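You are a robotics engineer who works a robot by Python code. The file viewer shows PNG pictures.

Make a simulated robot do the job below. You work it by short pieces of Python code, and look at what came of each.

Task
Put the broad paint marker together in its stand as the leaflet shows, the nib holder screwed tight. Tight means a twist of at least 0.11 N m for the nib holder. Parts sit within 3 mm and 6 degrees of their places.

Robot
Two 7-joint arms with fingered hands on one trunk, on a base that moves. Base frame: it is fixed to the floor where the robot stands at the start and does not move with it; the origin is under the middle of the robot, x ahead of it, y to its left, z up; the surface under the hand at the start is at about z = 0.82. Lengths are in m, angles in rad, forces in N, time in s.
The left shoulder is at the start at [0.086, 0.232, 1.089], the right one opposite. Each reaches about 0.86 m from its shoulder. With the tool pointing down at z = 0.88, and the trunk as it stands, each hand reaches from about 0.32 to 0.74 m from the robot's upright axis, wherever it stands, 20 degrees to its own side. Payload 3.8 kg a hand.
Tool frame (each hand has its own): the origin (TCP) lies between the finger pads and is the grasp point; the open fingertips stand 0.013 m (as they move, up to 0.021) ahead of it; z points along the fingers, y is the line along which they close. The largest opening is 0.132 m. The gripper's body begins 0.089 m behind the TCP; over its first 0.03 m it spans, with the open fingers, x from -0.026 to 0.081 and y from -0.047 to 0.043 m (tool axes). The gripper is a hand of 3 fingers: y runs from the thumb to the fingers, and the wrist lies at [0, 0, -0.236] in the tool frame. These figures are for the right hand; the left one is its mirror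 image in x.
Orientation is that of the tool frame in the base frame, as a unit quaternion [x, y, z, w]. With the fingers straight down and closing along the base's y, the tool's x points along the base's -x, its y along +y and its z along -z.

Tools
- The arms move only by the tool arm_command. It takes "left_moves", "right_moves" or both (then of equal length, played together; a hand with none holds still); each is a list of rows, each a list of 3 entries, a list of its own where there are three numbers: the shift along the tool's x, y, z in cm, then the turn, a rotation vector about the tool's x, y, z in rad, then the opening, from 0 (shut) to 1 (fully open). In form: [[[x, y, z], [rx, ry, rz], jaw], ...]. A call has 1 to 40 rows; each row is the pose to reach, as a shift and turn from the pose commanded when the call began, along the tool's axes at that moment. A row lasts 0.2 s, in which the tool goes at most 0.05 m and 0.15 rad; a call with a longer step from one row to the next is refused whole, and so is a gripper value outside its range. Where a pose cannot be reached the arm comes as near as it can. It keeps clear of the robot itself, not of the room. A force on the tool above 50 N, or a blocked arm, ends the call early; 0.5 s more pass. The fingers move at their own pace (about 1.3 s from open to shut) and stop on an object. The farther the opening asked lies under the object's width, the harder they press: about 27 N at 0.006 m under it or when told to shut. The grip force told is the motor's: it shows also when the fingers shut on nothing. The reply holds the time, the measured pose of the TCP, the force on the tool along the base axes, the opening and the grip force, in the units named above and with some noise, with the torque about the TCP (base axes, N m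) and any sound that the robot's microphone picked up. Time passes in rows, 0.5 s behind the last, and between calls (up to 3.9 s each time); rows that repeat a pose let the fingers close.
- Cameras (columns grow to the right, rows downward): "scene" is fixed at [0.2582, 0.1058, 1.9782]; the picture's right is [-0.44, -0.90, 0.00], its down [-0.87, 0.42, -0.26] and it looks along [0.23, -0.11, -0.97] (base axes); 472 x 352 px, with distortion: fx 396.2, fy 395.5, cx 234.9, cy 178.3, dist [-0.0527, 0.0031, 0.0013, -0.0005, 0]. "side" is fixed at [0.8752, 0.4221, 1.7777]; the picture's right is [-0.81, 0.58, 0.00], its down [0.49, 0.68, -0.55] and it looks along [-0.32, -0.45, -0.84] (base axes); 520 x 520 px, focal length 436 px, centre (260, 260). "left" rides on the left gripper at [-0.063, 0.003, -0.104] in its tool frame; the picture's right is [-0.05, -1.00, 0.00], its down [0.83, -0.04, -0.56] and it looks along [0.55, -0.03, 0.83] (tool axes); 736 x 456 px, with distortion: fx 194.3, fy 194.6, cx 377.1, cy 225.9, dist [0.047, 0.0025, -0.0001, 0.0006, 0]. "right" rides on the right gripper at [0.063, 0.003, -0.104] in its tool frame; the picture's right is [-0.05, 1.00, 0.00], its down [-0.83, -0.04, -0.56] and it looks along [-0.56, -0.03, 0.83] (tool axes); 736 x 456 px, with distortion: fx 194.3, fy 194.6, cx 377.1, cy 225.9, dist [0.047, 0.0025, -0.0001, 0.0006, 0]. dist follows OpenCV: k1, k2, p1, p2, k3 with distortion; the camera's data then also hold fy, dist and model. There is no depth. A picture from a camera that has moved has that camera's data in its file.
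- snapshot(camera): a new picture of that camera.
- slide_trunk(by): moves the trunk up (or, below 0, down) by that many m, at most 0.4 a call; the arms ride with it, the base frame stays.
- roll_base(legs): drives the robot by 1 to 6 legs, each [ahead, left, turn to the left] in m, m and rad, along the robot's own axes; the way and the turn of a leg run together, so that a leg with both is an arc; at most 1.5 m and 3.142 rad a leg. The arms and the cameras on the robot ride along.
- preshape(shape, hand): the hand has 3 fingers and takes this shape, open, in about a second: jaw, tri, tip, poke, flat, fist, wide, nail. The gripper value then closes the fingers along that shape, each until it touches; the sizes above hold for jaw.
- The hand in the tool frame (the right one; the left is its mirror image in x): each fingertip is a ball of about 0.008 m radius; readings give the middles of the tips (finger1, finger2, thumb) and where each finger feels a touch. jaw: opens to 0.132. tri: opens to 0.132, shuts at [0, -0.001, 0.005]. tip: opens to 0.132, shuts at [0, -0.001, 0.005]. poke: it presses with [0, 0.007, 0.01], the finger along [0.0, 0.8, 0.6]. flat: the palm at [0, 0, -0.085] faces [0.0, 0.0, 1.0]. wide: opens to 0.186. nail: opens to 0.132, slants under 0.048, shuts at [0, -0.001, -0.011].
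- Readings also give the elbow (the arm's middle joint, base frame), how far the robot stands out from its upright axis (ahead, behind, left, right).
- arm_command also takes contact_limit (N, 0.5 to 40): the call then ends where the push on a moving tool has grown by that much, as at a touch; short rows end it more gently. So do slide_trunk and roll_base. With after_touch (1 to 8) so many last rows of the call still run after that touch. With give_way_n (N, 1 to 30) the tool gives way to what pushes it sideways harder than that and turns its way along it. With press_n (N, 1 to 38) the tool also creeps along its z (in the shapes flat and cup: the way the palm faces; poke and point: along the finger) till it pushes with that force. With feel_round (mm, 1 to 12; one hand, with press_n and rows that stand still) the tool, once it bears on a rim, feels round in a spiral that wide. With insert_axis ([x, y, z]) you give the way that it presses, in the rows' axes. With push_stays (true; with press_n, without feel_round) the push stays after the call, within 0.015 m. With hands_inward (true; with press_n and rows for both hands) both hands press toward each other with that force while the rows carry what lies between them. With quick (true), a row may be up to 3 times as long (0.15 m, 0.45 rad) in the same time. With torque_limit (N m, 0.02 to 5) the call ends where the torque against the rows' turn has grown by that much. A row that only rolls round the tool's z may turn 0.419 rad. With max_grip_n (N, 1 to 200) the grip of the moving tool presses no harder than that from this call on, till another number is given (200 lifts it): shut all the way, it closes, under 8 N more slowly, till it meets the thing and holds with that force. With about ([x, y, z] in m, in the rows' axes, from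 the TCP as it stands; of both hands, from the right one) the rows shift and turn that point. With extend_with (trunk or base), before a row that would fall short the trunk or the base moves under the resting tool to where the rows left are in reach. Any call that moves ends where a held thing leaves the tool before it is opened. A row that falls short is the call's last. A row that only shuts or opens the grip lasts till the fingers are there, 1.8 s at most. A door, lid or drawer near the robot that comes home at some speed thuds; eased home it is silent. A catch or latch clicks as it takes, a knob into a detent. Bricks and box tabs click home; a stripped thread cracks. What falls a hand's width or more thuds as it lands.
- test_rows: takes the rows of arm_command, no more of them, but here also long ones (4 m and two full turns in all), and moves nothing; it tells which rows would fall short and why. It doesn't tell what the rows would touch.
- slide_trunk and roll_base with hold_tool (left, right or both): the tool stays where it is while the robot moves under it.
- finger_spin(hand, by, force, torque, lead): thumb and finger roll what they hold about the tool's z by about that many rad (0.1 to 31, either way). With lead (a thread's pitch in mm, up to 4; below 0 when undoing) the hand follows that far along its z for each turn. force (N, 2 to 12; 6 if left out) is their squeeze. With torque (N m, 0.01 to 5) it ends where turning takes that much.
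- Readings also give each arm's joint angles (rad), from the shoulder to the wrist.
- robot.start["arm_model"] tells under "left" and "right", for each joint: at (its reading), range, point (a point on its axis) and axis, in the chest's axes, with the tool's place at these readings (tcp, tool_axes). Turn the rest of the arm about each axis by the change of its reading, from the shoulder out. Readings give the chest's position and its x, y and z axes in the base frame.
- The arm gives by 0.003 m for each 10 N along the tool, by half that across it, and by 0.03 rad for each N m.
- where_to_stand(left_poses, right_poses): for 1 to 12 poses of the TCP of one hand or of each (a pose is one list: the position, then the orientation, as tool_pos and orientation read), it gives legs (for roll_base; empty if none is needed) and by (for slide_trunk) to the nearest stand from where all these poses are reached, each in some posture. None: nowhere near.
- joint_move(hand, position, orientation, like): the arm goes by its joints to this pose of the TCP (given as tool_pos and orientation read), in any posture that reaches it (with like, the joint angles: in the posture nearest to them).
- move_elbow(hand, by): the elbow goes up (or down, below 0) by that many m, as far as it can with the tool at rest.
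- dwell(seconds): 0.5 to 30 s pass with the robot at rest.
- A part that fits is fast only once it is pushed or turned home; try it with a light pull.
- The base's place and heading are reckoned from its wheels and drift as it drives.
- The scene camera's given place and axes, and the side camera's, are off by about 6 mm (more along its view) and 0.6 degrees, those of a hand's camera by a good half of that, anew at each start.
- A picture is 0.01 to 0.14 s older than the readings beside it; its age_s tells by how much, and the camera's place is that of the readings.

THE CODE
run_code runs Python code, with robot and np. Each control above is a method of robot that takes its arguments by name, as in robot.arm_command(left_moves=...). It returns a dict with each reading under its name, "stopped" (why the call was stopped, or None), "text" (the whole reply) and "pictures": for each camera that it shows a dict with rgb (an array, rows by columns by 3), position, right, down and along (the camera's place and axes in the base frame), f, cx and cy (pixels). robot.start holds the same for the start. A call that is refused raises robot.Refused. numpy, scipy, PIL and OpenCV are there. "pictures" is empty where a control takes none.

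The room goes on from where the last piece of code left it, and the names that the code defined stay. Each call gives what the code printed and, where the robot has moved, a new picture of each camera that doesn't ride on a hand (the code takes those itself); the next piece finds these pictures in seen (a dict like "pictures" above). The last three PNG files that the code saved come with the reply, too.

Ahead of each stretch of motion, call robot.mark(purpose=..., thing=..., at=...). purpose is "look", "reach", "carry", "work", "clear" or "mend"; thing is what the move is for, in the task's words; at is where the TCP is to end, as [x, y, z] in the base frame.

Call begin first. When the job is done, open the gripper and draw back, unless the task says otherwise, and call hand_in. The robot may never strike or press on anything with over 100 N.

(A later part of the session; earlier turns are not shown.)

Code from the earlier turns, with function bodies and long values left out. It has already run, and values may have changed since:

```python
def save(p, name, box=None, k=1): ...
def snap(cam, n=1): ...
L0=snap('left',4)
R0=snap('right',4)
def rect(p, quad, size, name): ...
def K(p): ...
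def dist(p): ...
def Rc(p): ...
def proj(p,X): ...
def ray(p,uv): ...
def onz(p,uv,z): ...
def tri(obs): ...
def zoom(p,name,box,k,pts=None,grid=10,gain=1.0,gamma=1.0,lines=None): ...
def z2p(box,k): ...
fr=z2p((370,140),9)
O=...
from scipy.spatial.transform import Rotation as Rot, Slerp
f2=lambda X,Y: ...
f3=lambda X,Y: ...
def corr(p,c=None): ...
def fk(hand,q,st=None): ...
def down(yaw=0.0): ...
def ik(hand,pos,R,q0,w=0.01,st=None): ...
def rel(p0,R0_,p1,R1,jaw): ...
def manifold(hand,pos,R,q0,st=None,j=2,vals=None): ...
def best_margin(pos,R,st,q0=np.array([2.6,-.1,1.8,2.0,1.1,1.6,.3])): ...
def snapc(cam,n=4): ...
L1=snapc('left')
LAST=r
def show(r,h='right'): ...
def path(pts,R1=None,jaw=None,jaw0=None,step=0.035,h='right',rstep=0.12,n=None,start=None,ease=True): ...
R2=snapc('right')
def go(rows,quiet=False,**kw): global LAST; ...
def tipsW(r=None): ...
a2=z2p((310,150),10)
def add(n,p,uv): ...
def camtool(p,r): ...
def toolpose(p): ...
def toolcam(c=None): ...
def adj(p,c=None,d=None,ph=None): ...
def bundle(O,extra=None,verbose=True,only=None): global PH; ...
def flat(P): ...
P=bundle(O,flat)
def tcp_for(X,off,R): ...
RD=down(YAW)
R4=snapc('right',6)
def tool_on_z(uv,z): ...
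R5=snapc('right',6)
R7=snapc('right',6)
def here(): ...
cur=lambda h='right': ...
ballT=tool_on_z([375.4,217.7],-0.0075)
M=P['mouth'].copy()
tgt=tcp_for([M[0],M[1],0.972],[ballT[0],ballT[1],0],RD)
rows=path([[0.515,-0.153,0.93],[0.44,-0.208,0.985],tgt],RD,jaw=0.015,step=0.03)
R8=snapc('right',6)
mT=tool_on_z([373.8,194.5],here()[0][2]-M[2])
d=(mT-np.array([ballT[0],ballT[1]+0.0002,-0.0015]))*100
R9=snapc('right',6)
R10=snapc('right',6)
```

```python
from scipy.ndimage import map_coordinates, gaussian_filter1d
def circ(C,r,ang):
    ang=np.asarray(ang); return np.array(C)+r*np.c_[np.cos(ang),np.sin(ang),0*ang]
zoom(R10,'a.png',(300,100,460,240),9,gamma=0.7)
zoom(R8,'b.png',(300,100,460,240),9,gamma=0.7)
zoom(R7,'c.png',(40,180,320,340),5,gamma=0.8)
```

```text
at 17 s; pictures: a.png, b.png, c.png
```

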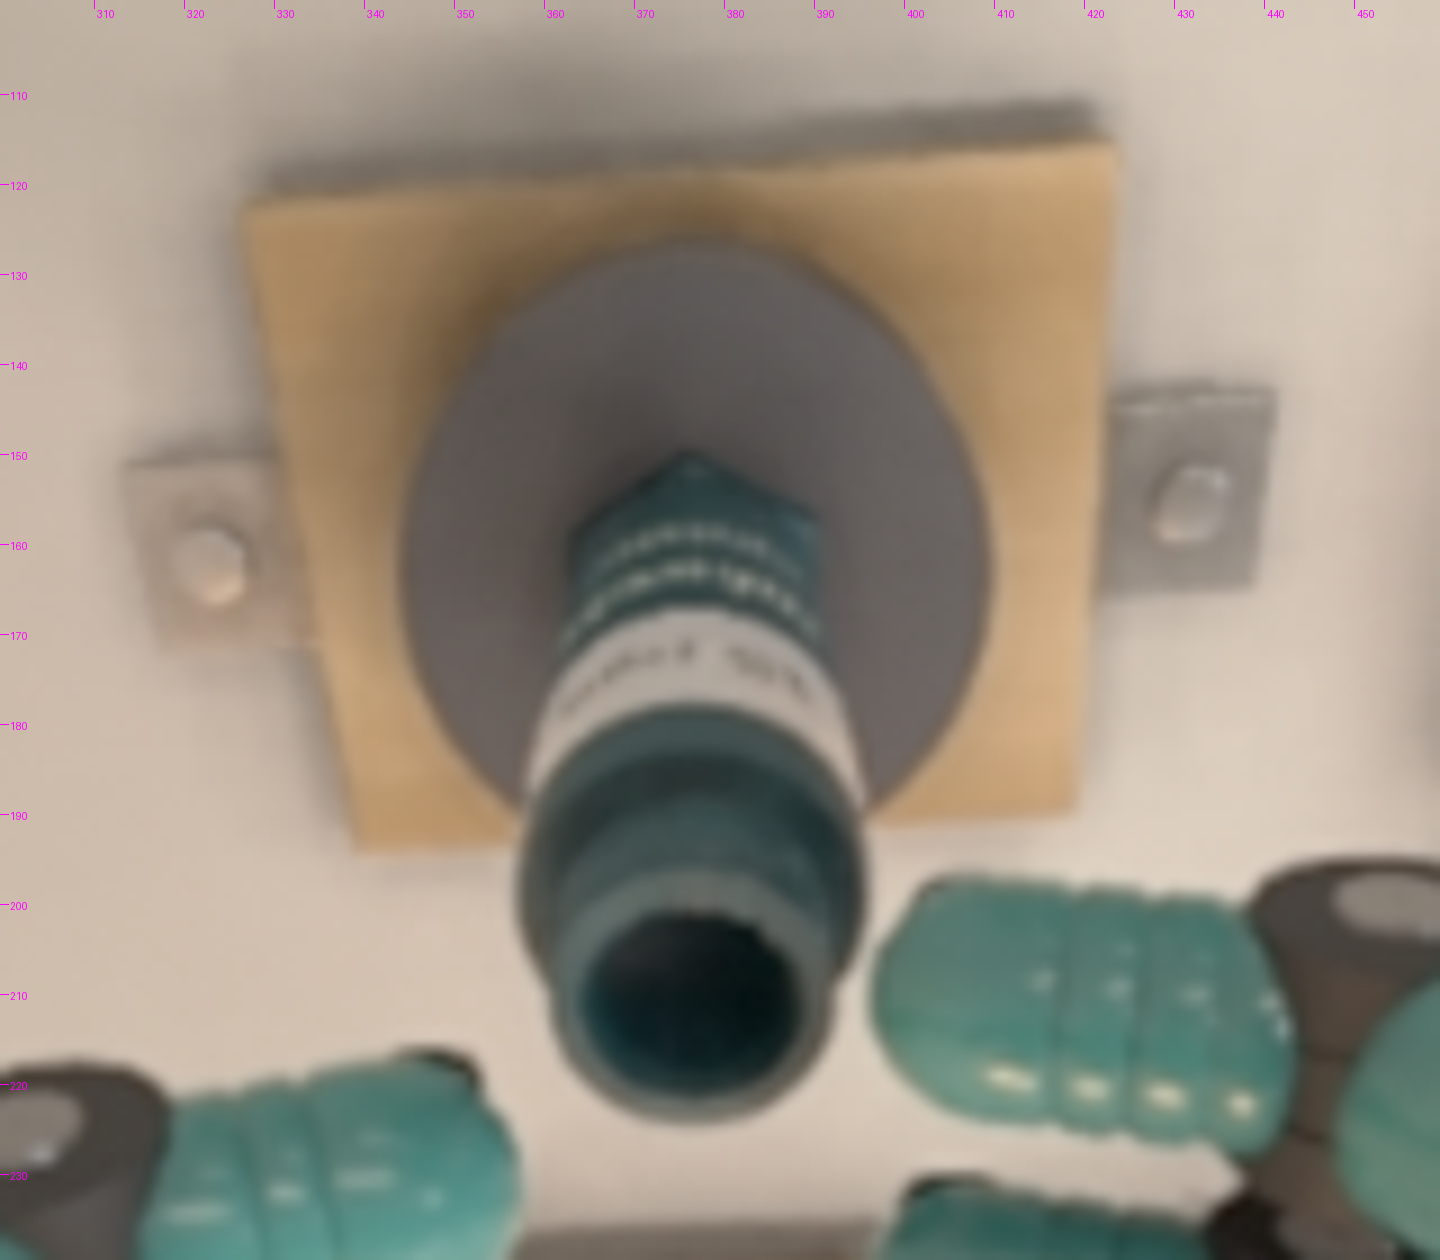

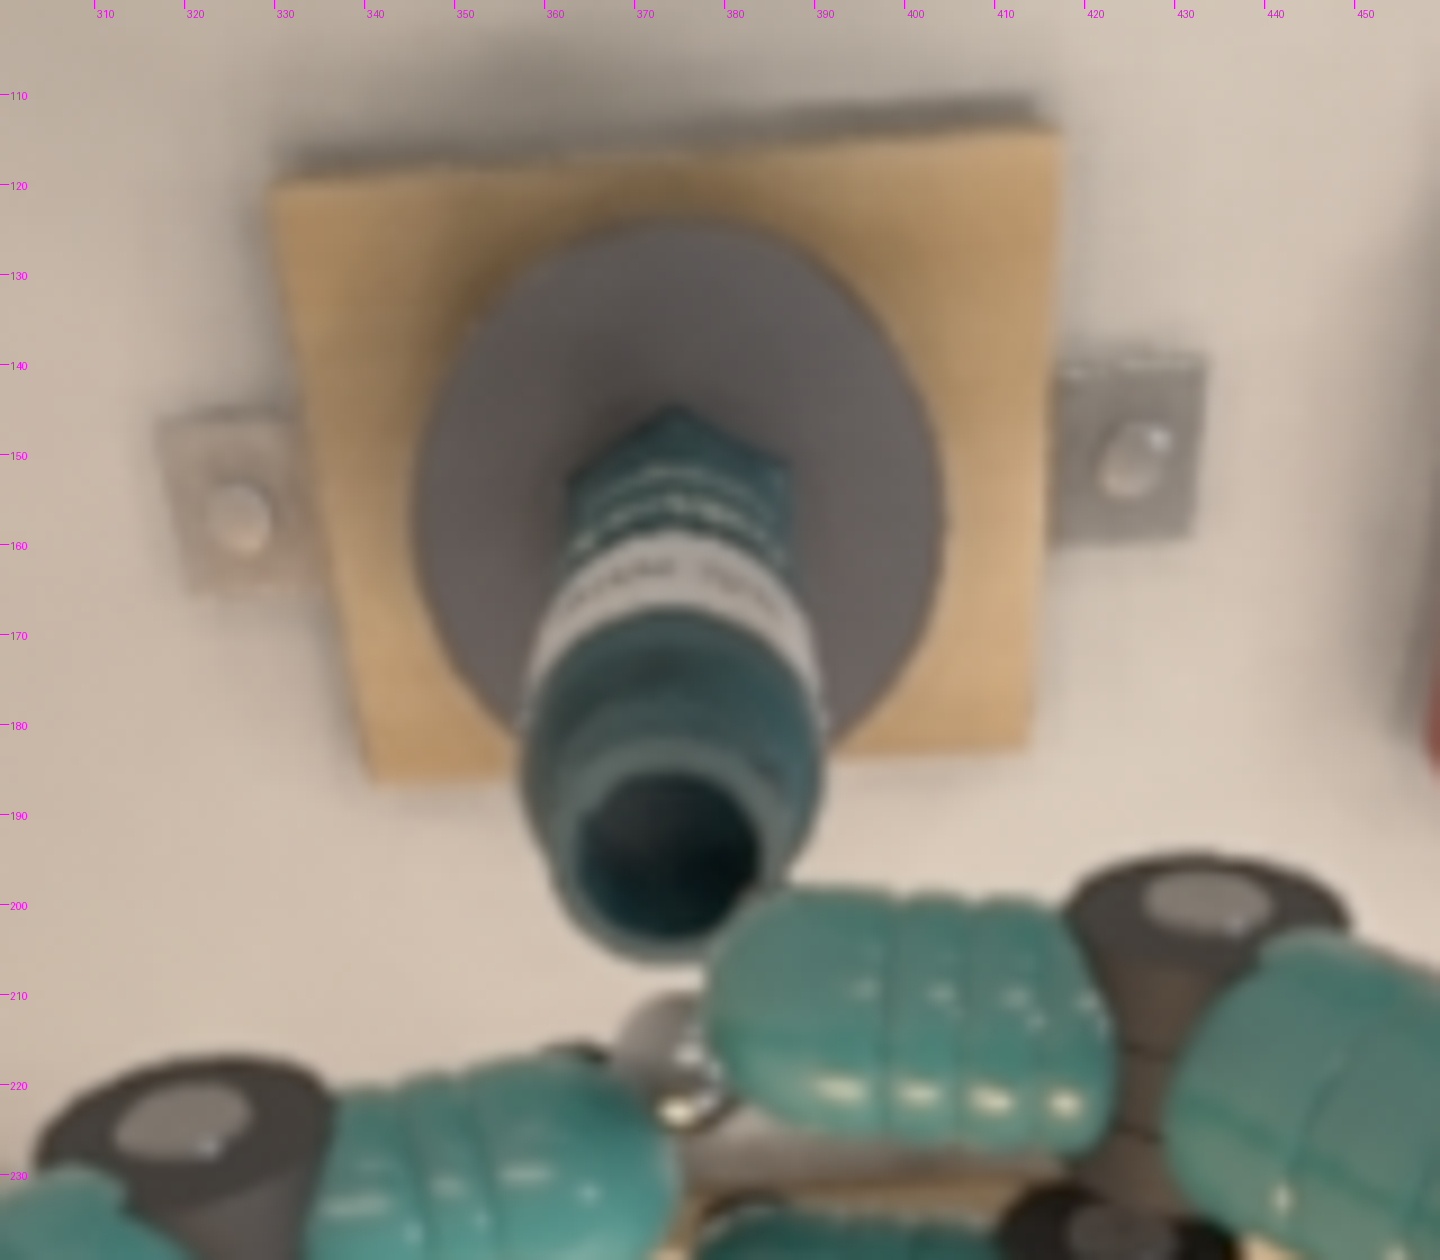

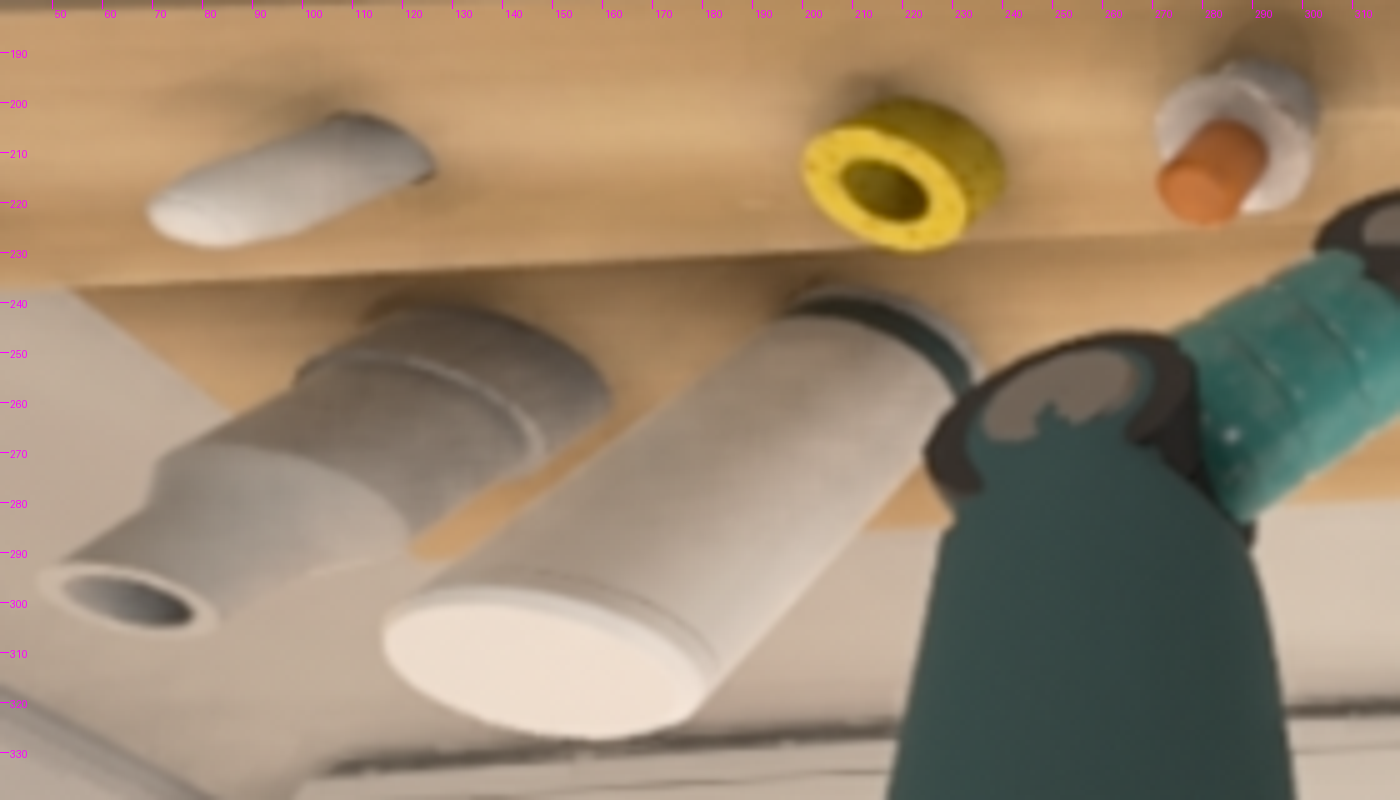

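```python
s9=z2p((300,100),9); c7=z2p((40,180),5)
add('mouth',R10,s9(692,1002)); add('standFR',R10,s9(357,854)); add('standFL',R10,s9(1076,813)); add('standNL',R10,s9(1117,143)); add('standNR',R10,s9(241,206)); add('boltL',R10,s9(1190,505)); add('boltR',R10,s9(213,565))
add('mouth',R8,s9(668,855)); add('standFR',R8,s9(370,783)); add('standFL',R8,s9(1030,749)); add('standNL',R8,s9(1063,130)); add('standNR',R8,s9(268,185)); add('boltL',R8,s9(1132,460)); add('boltR',R8,s9(239,517))
add('standNR',R2,a2(488,77)); add('standNR',R0,fr(598,120))
add('ring_top',R10,f2(780,533)); add('holder_top',R10,f2(641,607)); add('cap_top',R10,f2(728,622)); add('holder_top',R8,f2(646,578)); add('cap_top',R8,f2(728,593))
add('ring_top',R7,c7(885,190)); add('holder_top',R7,c7(128,601)); add('cap_top',R7,c7(545,670)); add('valve_top',R7,c7(1201,192)); add('valve_fl',R7,c7(1233,143)); add('cornerA',R7,f2(826,332))
a4=z2p((310,165),10)
add('ball',R4,a4(644,511)); add('cornerA',R4,a4(1058,148)); add('ball',R5,a4(672,518)); add('cornerA',R5,a4(1101,143))
P=bundle(O,flat,only=['mouth','ball','valve_top','valve_fl','ring_top','nib_top','holder_top','cap_top','cornerA','standFR','standNL','standFL','standNR'])
A=np.linspace(0,2*np.pi,49)
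def model(p,xy,prof): return [proj(adj(p),circ([xy[0],xy[1],z],r,A)) for z,r in prof]
ZR=P['cornerA'][2]
prof={'valve':[(P['valve_top'][2],.0047),(P['valve_fl'][2],.0047),(P['valve_fl'][2],.0095),(ZR,.0073)],
 'ring':[(P['ring_top'][2],.0103),(P['ring_top'][2],.0053),(ZR,.0103)],
 'holder':[(P['holder_top'][2],.0072),(P['holder_top'][2],.005),(0.857,.0125),(0.838,.0135),(0.826,.0135)],
 'cap':[(P['cap_top'][2],.0145),(0.826,.0148)],'nib':[(ZR,.0047),(0.855,.0047),(P['nib_top'][2],.002)]}
ls=sum([model(R7,P[k+'_top'],v) for k,v in prof.items()],[])
zoom(R7,'c.png',(40,180,320,340),5,gamma=0.8,lines=ls)
ls=sum([model(L0,P[k+'_top'],v) for k,v in prof.items()],[])
zoom(L0,'a.png',(510,30,736,160),6,lines=ls)
ls=model(L1,P['valve_top'],prof['valve'])+model(L1,P['mouth'],[(P['mouth'][2],.0098),(0.932,.0135),(0.932,.0098)])
zoom(L1,'b.png',(660,100,736,320),6,lines=ls)
```

```text
scene [ 2.4 -2.6  5.6] [-0.27 -0.27 -0.17]
side [ 3.4  2.5 -9.7] [ 0.42 -0.03 -0.31]
left [ 2.2 -0.2  6.1] [-0.12  0.18  0.08]
right [-0.2 -0.9 -3.7] [-0.18 -0.1  -0.02]
PH [ 0.0015  0.001  -0.0006] tips [[-0.5, -0.6], [-0.2, 0.1], [-0.6, -0.4], [0.3, -0.0], [0.1, 0.4], [0.4, -0.1]]
PP [[-0.1, -0.2, -0.0, -0.3, 0.3, -0.2], [0.2, 0.0, 0.0, -0.6, 0.4, -0.1], [-0.1, -0.5, -0.4, -0.3, 0.2, -0.1], [-0.0, -0.2, 0.0, -0.1, 0.0, -0.2], [-0.2, 0.4, 0.2, 1.3, -0.3, 0.6], [-0.3, 0.8, 0.1, -0.3, -0.1, -0.2], [0.5, -0.2, 0.6, 0.2, -0.1, 0.0], [0.2, 0.2, -0.3, 0.4, -0.1, 0.3]]
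ball [ 0.533  -0.1388  0.8447] [0.7 0.5 1. ] [[-0.0, 0.0], [-0.0, 0.2], [-0.1, 0.2], [0.1, 0.1], [0.3, -0.1], [-0.1, 0.0], [0.1, -0.2], [-0.1, -0.1]]
valve_top [ 0.5277 -0.1985  0.8649] [0.7 0.6 1. ] [[-0.1, 0.1], [-0.1, 0.1], [-0.2, 0.3], [0.1, 0.1], [-0.1, -0.3], [0.2, -0.3], [0.4, -0.3], [-0.0, -0.2]]
valve_fl [ 0.5277 -0.1987  0.8536] [0.8 0.6 1.1] [[0.0, 0.2], [-0.1, -0.2], [0.1, -0.2], [-0.0, -0.1], [-0.2, -0.3], [-0.2, 0.3], [-0.2, 0.3], [0.3, 0.8]]
ring_top [ 0.5283 -0.2489  0.8508] [0.8 0.6 1. ] [[0.1, 0.1], [-0.1, -0.1], [0.1, -0.0], [0.0, 0.1], [-0.0, 0.1], [-0.0, -0.0], [0.1, 0.2], [0.1, -0.2]]
nib_top [ 0.518  -0.3177  0.8609] [0.9 0.8 1.1] [[-0.1, 0.2], [-0.0, 0.1], [0.0, -0.3], [-0.2, 0.3], [-0.1, 0.4]]
holder_top [ 0.5648 -0.359   0.8724] [0.9 0.8 1. ] [[0.0, -0.0], [0.4, 0.2], [-0.1, -0.0], [0.0, -0.1], [0.2, 0.1], [-0.0, -0.5], [0.1, 0.2], [-0.1, 0.0]]
cap_top [ 0.5717 -0.2931  0.8881] [0.9 0.7 1. ] [[-0.1, 0.0], [-0.1, 0.0], [-0.0, 0.1], [0.1, 0.0], [0.2, 0.3], [-0.2, -0.3], [-0.0, -0.0]]
mouth [ 0.3826 -0.2455  0.9458] [0.7 0.5 1. ] [[1.0, -0.6], [-0.0, 0.2], [-0.0, -0.1], [-0.1, -0.2], [-0.1, 0.2], [-0.0, 0.0]]
cornerA [ 0.5154 -0.1121  0.8408] [0.7 0.5 1. ] [[-0.2, -0.2], [0.2, -0.5], [0.2, -0.1], [-0.1, 0.1], [0.1, 0.0], [0.0, 0.0], [-0.0, -0.1], [-0.2, 0.1], [0.1, 0.1]]
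standFR [ 0.4178 -0.2987  0.8257] [0.8 0.7 1.1] [[0.3, 0.1], [-0.1, 0.0], [-0.1, 0.2], [0.4, 0.2], [0.1, 0.1], [0.1, -0.5], [0.1, -0.0]]
standNL [ 0.3481 -0.1924  0.8259] [0.7 0.6 1.1] [[-0.2, 0.2], [-0.2, 0.2], [0.0, -0.0], [-0.1, -0.1], [0.1, 0.0], [-0.2, -0.1]]
standFL [ 0.4275 -0.1991  0.8258] [0.7 0.6 1. ] [[0.1, 0.0], [0.1, -0.4], [-0.2, -0.1], [-0.5, -0.2], [-0.1, 0.0], [0.2, -0.0]]
standNR [ 0.3392 -0.291   0.826 ] [0.8 0.7 1.8] [[-0.0, -0.1], [0.1, 0.0], [-0.1, -0.1], [0.0, 0.2]]
at 17 s; pictures: c.png, a.png, b.png
```

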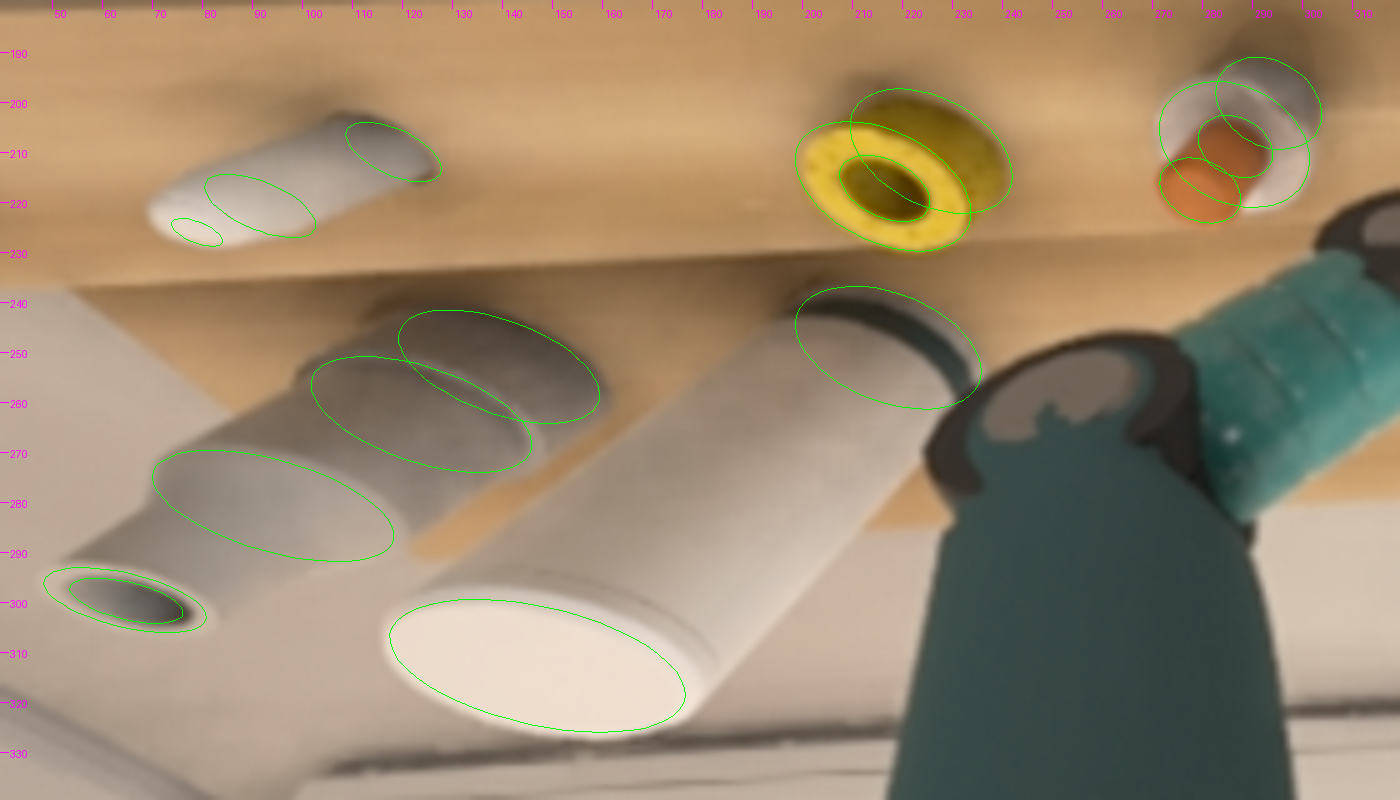

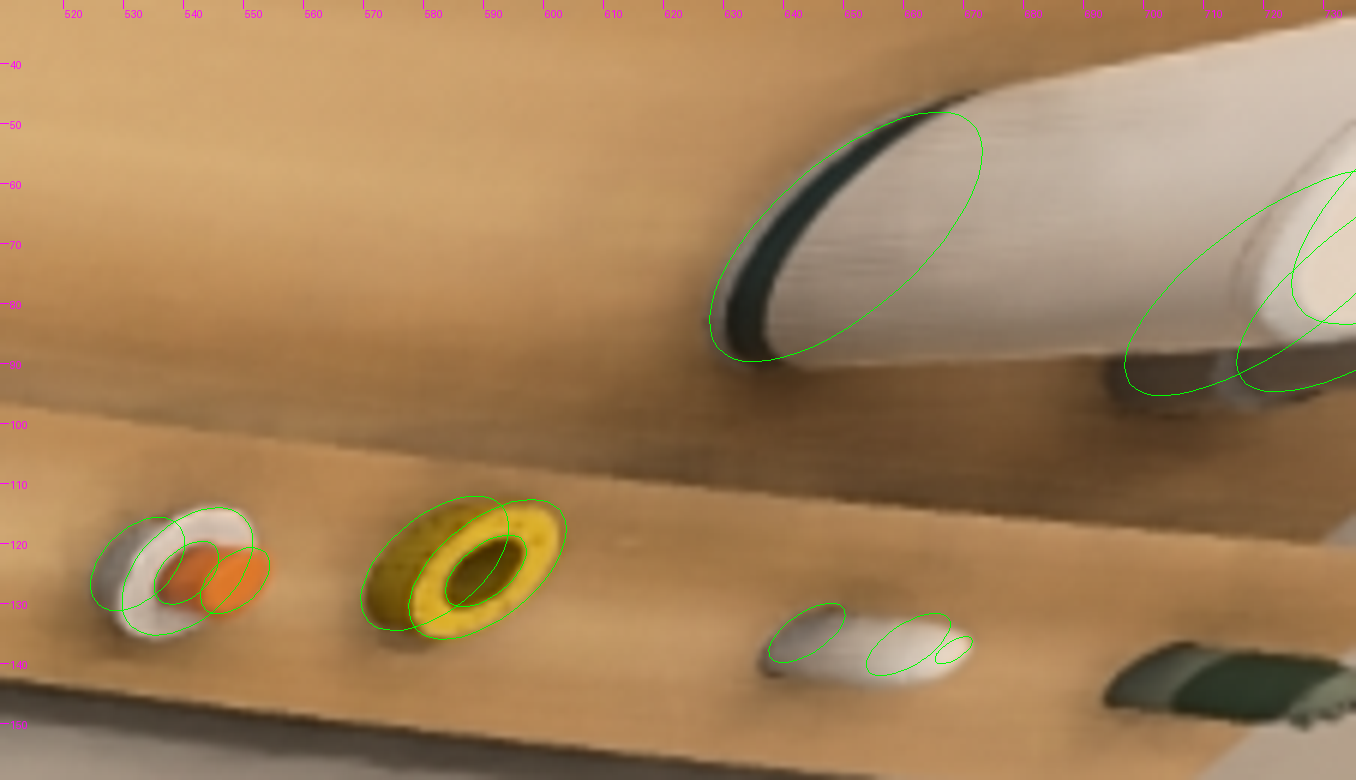

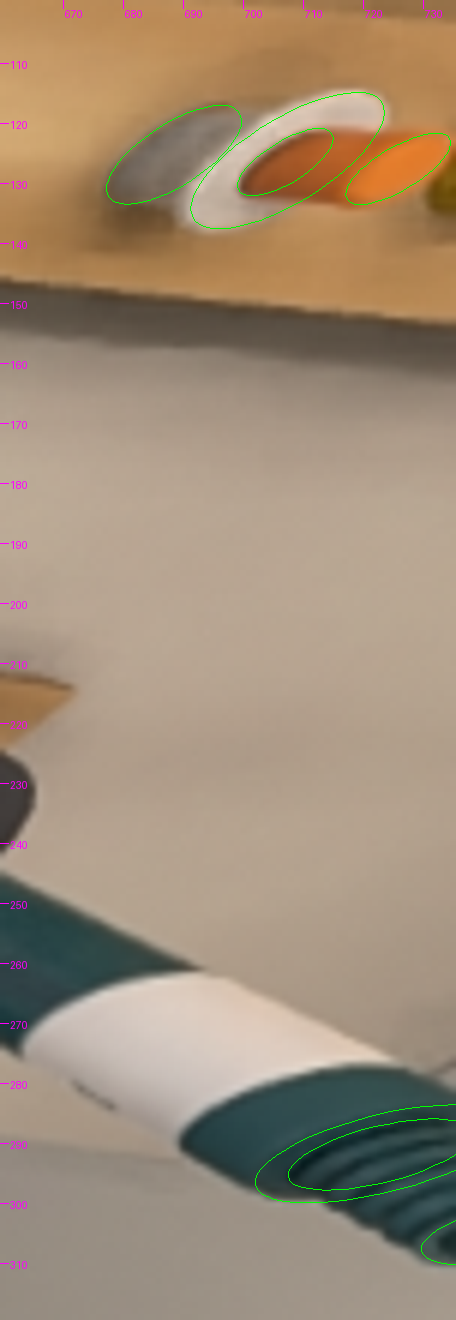

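```python
V=P['valve_top']
tgt=tcp_for([V[0],V[1],0.8535],[0.0059,-0.0008,0],RD)
robot.mark(purpose='reach',thing='valve',at=[float(tgt[0]),float(tgt[1]),0.851])
rows=path([[0.405,-0.240,0.965],[0.47,-0.217,0.955],[tgt[0]-0.002,tgt[1],0.89],tgt],RD,jaw=0.17,step=0.03)
print(robot.test_rows(right_moves=rows)['text'])
r=go(rows)
R11=snapc('right',6); print(toolpose(R11)[0],toolpose(R11)[1].as_quat(),tgt)
prof['valve']=[(0.8649,.0045),(0.8538,.0045),(0.8538,.0096),(ZR,.007)]
zoom(R11,'a.png',(320,170,430,260),12,gamma=0.8,lines=model(R11,V,prof['valve']))
zoom(R11,'b.png',(320,170,430,260),12,gamma=0.8)
```

```text
every row is in reach
right fingertips at the last pose, as now bent (base frame): [[0.524, -0.178, 0.864], [0.548, -0.181, 0.865], [0.532, -0.219, 0.866]]
t: 19.4
right_tool_pos: [0.5322, -0.1974, 0.8535]
right_orientation: [0.05, 0.999, -0.002, 0.001]
right_wrist_force: [-0.2, -0.1, 0.3]
right_torque: [0.0, -0.01, 0.02]
right_grip_width: 0.021
right_grip_force: 0.2
right_shape: nail
right_fingertips: [[0.0121, 0.0196, -0.0103], [-0.0121, 0.0189, -0.0101], [-0.0001, -0.0214, -0.0123]]
right_joint angles: [2.168, -0.089, 1.857, 1.681, 1.567, 1.573, 0.538]
right_elbow: [0.3819, 0.0607, 1.0894]
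right joints allow a turn about the tool's z of: [2.443, -3.491]
chest position: [0.0413, 0.1516, 1.0766]
[ 0.5327 -0.1977  0.8531] [ 0.0502  0.9987 -0.0015 -0.0003] [ 0.5337 -0.1983  0.8535]
at 19 s; pictures: scene, side, a.png, b.png
```

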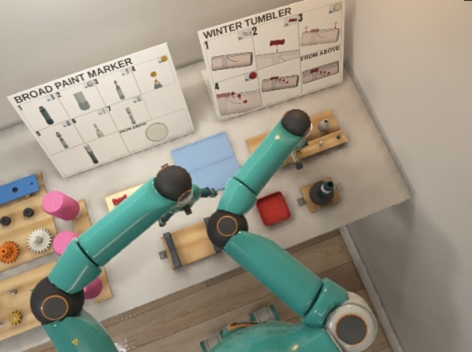

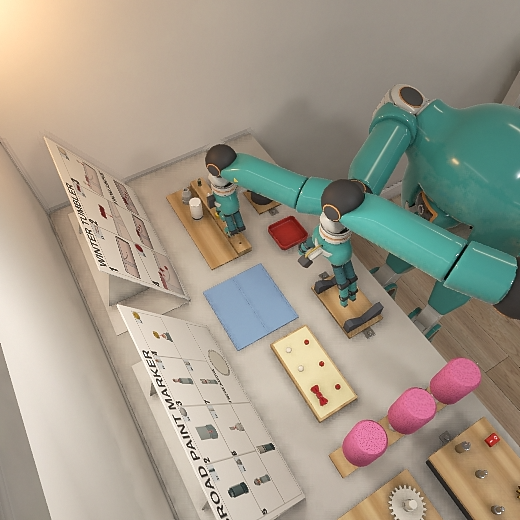

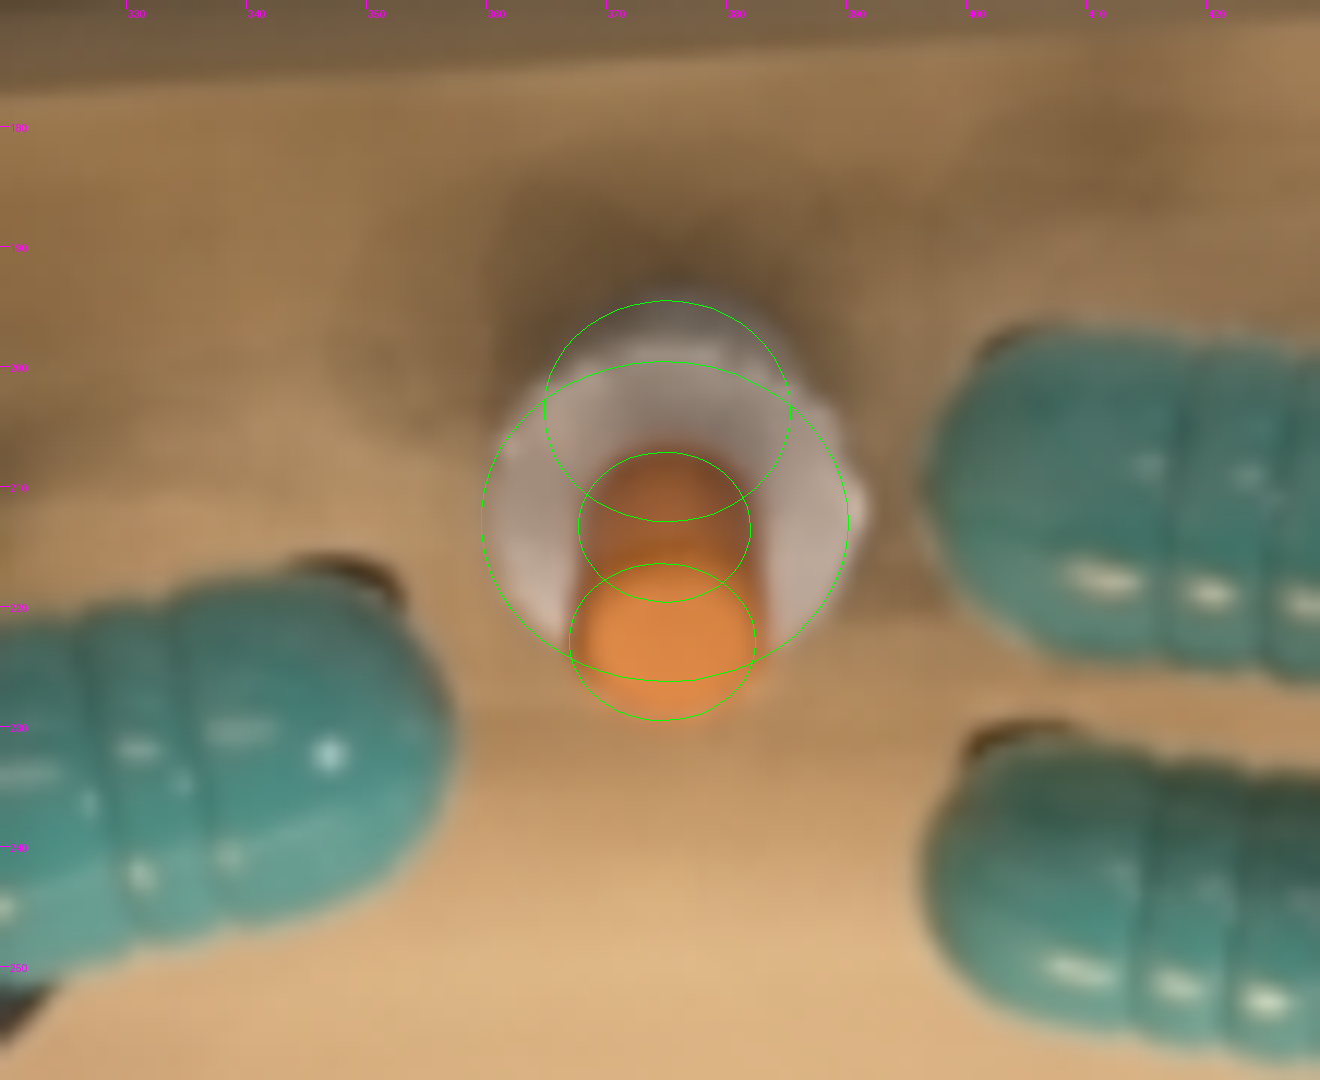

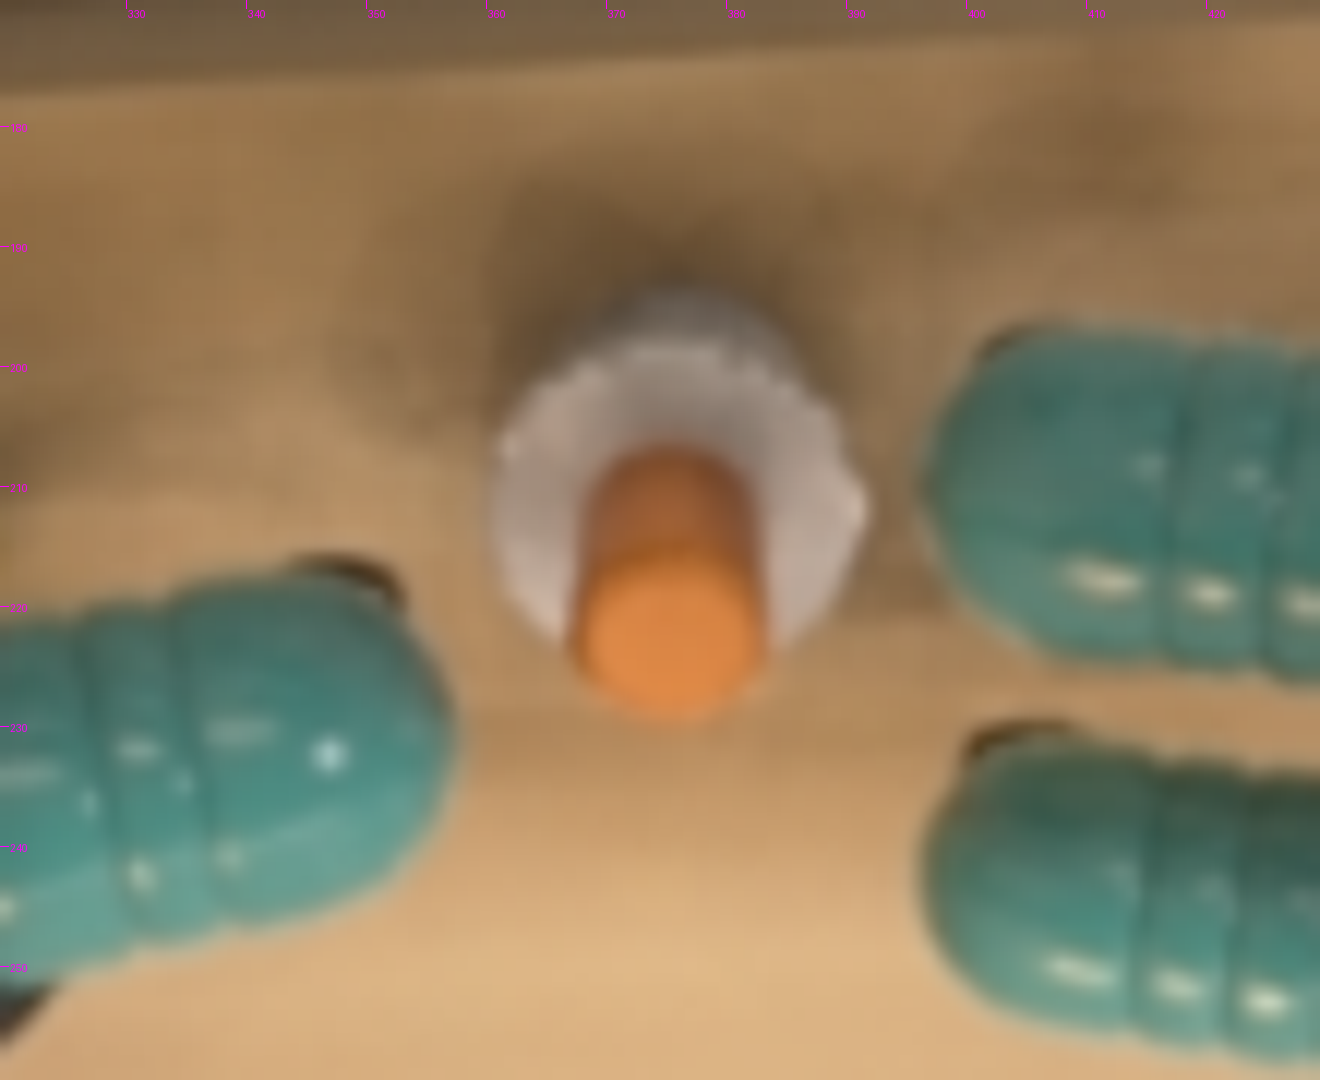

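```python
h=here()[0]; vT=tool_on_z([375.2,222.6],h[2]-0.8649); print(vT,h)
d=[(vT[0]-0.0059)*100,(vT[1]+0.0008)*100,(h[2]-0.8511)*100]
r=go([[d,[0,0,0],0.17],[d,[0,0,0],0.0]],max_grip_n=7)
R12=snapc('right',6); print(toolpose(R12)[0],toolpose(R12)[1].as_quat())
zoom(R12,'a.png',(320,170,430,260),12,gamma=0.8)
```

```text
[ 0.0051 -0.001  -0.0116] [ 0.5324 -0.1976  0.8533]
t: 20.9
right_tool_pos: [0.5343, -0.1987, 0.8521]
right_orientation: [0.05, 0.999, -0.001, 0.001]
right_wrist_force: [-0.5, -0.2, 0.5]
right_torque: [-0.02, -0.01, -0.01]
right_grip_width: 0.0027
right_grip_force: 7.7
right_shape: nail
right_fingertips: [[0.0119, 0.0087, -0.0092], [-0.0117, 0.0053, -0.0114], [0.0005, -0.0119, -0.0124]]
right_touch: [[0.008, 0.0033, -0.007], -, [0.0053, -0.0062, -0.0092]]
right_joint angles: [2.166, -0.087, 1.857, 1.676, 1.571, 1.571, 0.539]
right_elbow: [0.3792, 0.0572, 1.0874]
right joints allow a turn about the tool's z of: [2.443, -3.491]
chest position: [0.0414, 0.1516, 1.0766]
[ 0.5342 -0.1977  0.8517] [ 0.0508  0.9987 -0.0016 -0.0001]
at 21 s; pictures: scene, side, a.png
```

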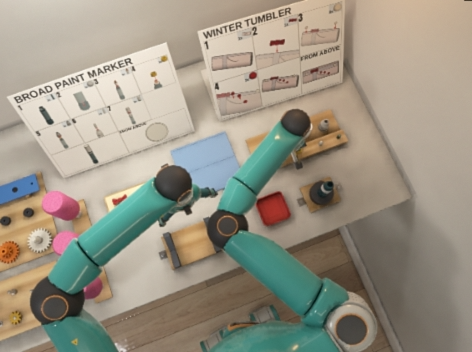

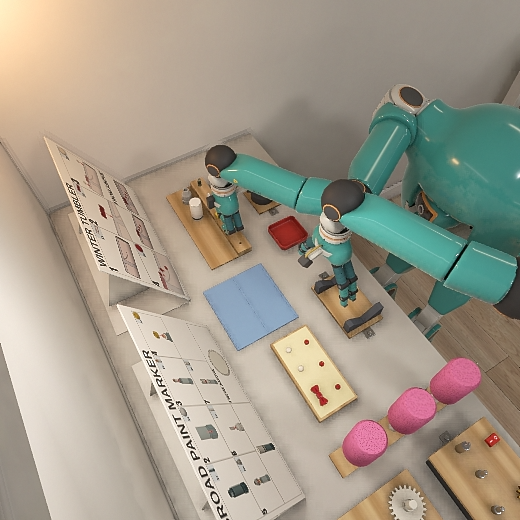

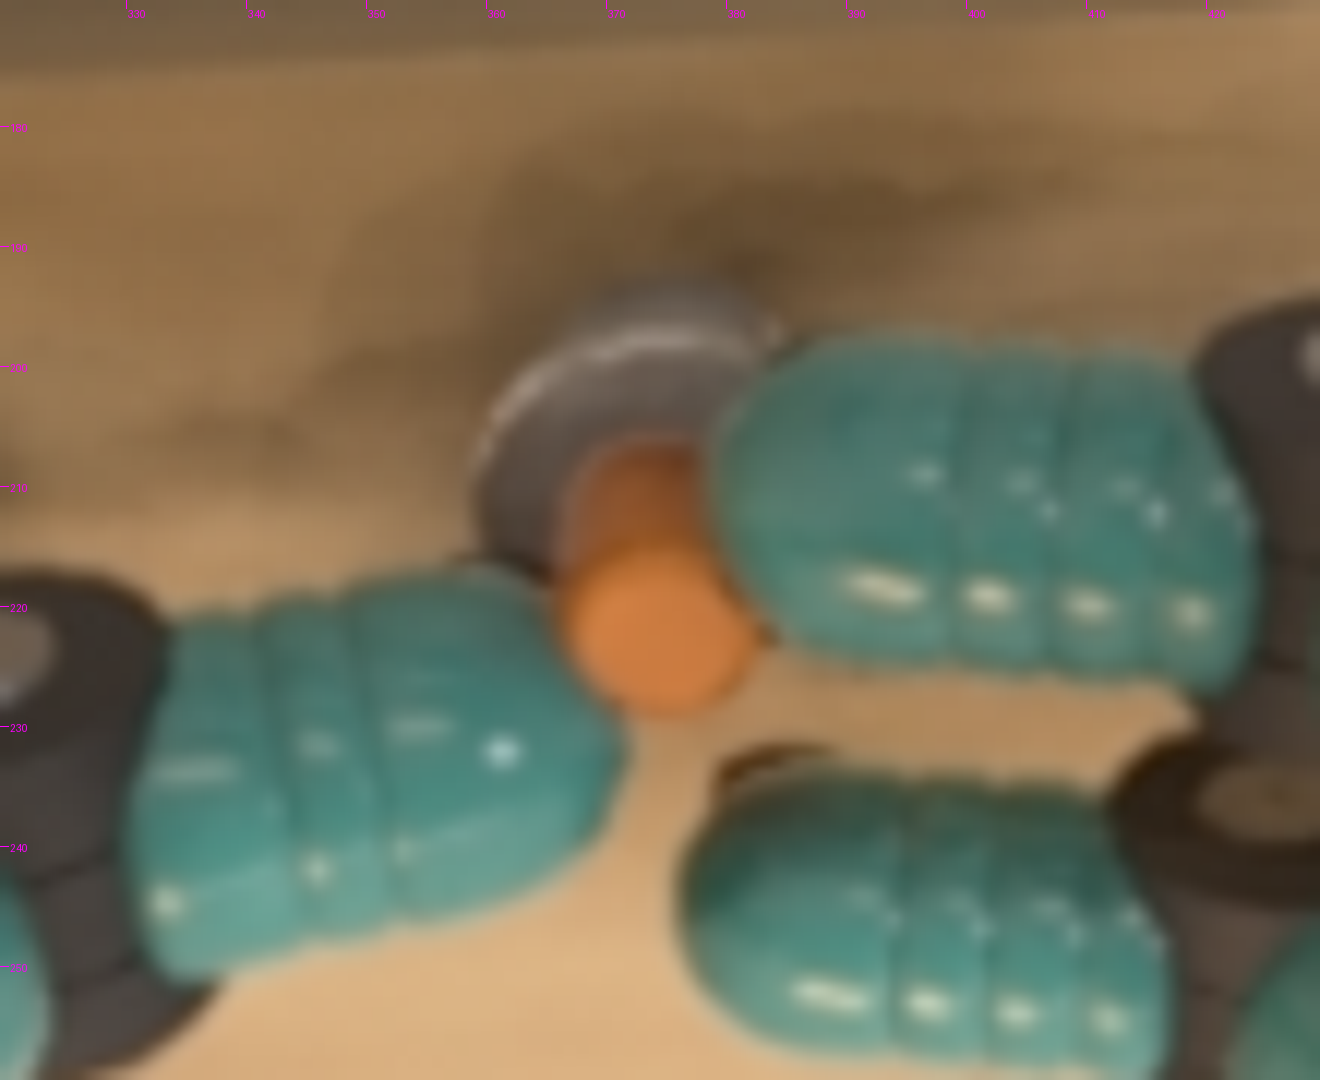

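```python
robot.mark(purpose='carry',thing='valve',at=[0.389,-0.245,0.975])
r=go([[[0,0,-z],[0,0,0],0.0] for z in (0.4,1.1,1.9,2.7,3.5)])
R13=snapc('right',6); print(toolpose(R13)[0],toolpose(R13)[1].as_quat())
zoom(R13,'a.png',(320,160,430,250),12,gamma=0.8)
L13=snapc('left',4); zoom(L13,'b.png',(636,70,736,170),10,gamma=0.8)
D13=snapc('side',6); zoom(D13,'c.png',(195,185,255,245),16,gamma=0.8)
```

```text
t: 22.4
right_tool_pos: [0.5346, -0.1989, 0.8876]
right_orientation: [0.05, 0.999, -0.001, 0.001]
right_wrist_force: [0.8, -1.1, 0.8]
right_torque: [-0.02, 0.02, 0.0]
right_grip_width: 0.0007
right_grip_force: 7.1
right_shape: nail
right_fingertips: [[0.0119, 0.0087, -0.0092], [-0.0123, 0.0038, -0.0129], [0.0007, -0.0112, -0.0122]]
right_touch: [[0.0079, 0.004, -0.0056], -, [0.005, -0.005, -0.0066]]
right_joint angles: [2.234, -0.061, 1.838, 1.663, 1.501, 1.607, 0.543]
right_elbow: [0.3812, 0.0572, 1.1087]
right joints allow a turn about the tool's z of: [2.443, -3.491]
chest position: [0.0422, 0.1514, 1.0743]
[ 0.5344 -0.1999  0.887 ] [ 0.0489  0.9988 -0.0016  0.0006]
at 22 s; pictures: scene, side, a.png, b.png, c.png
```

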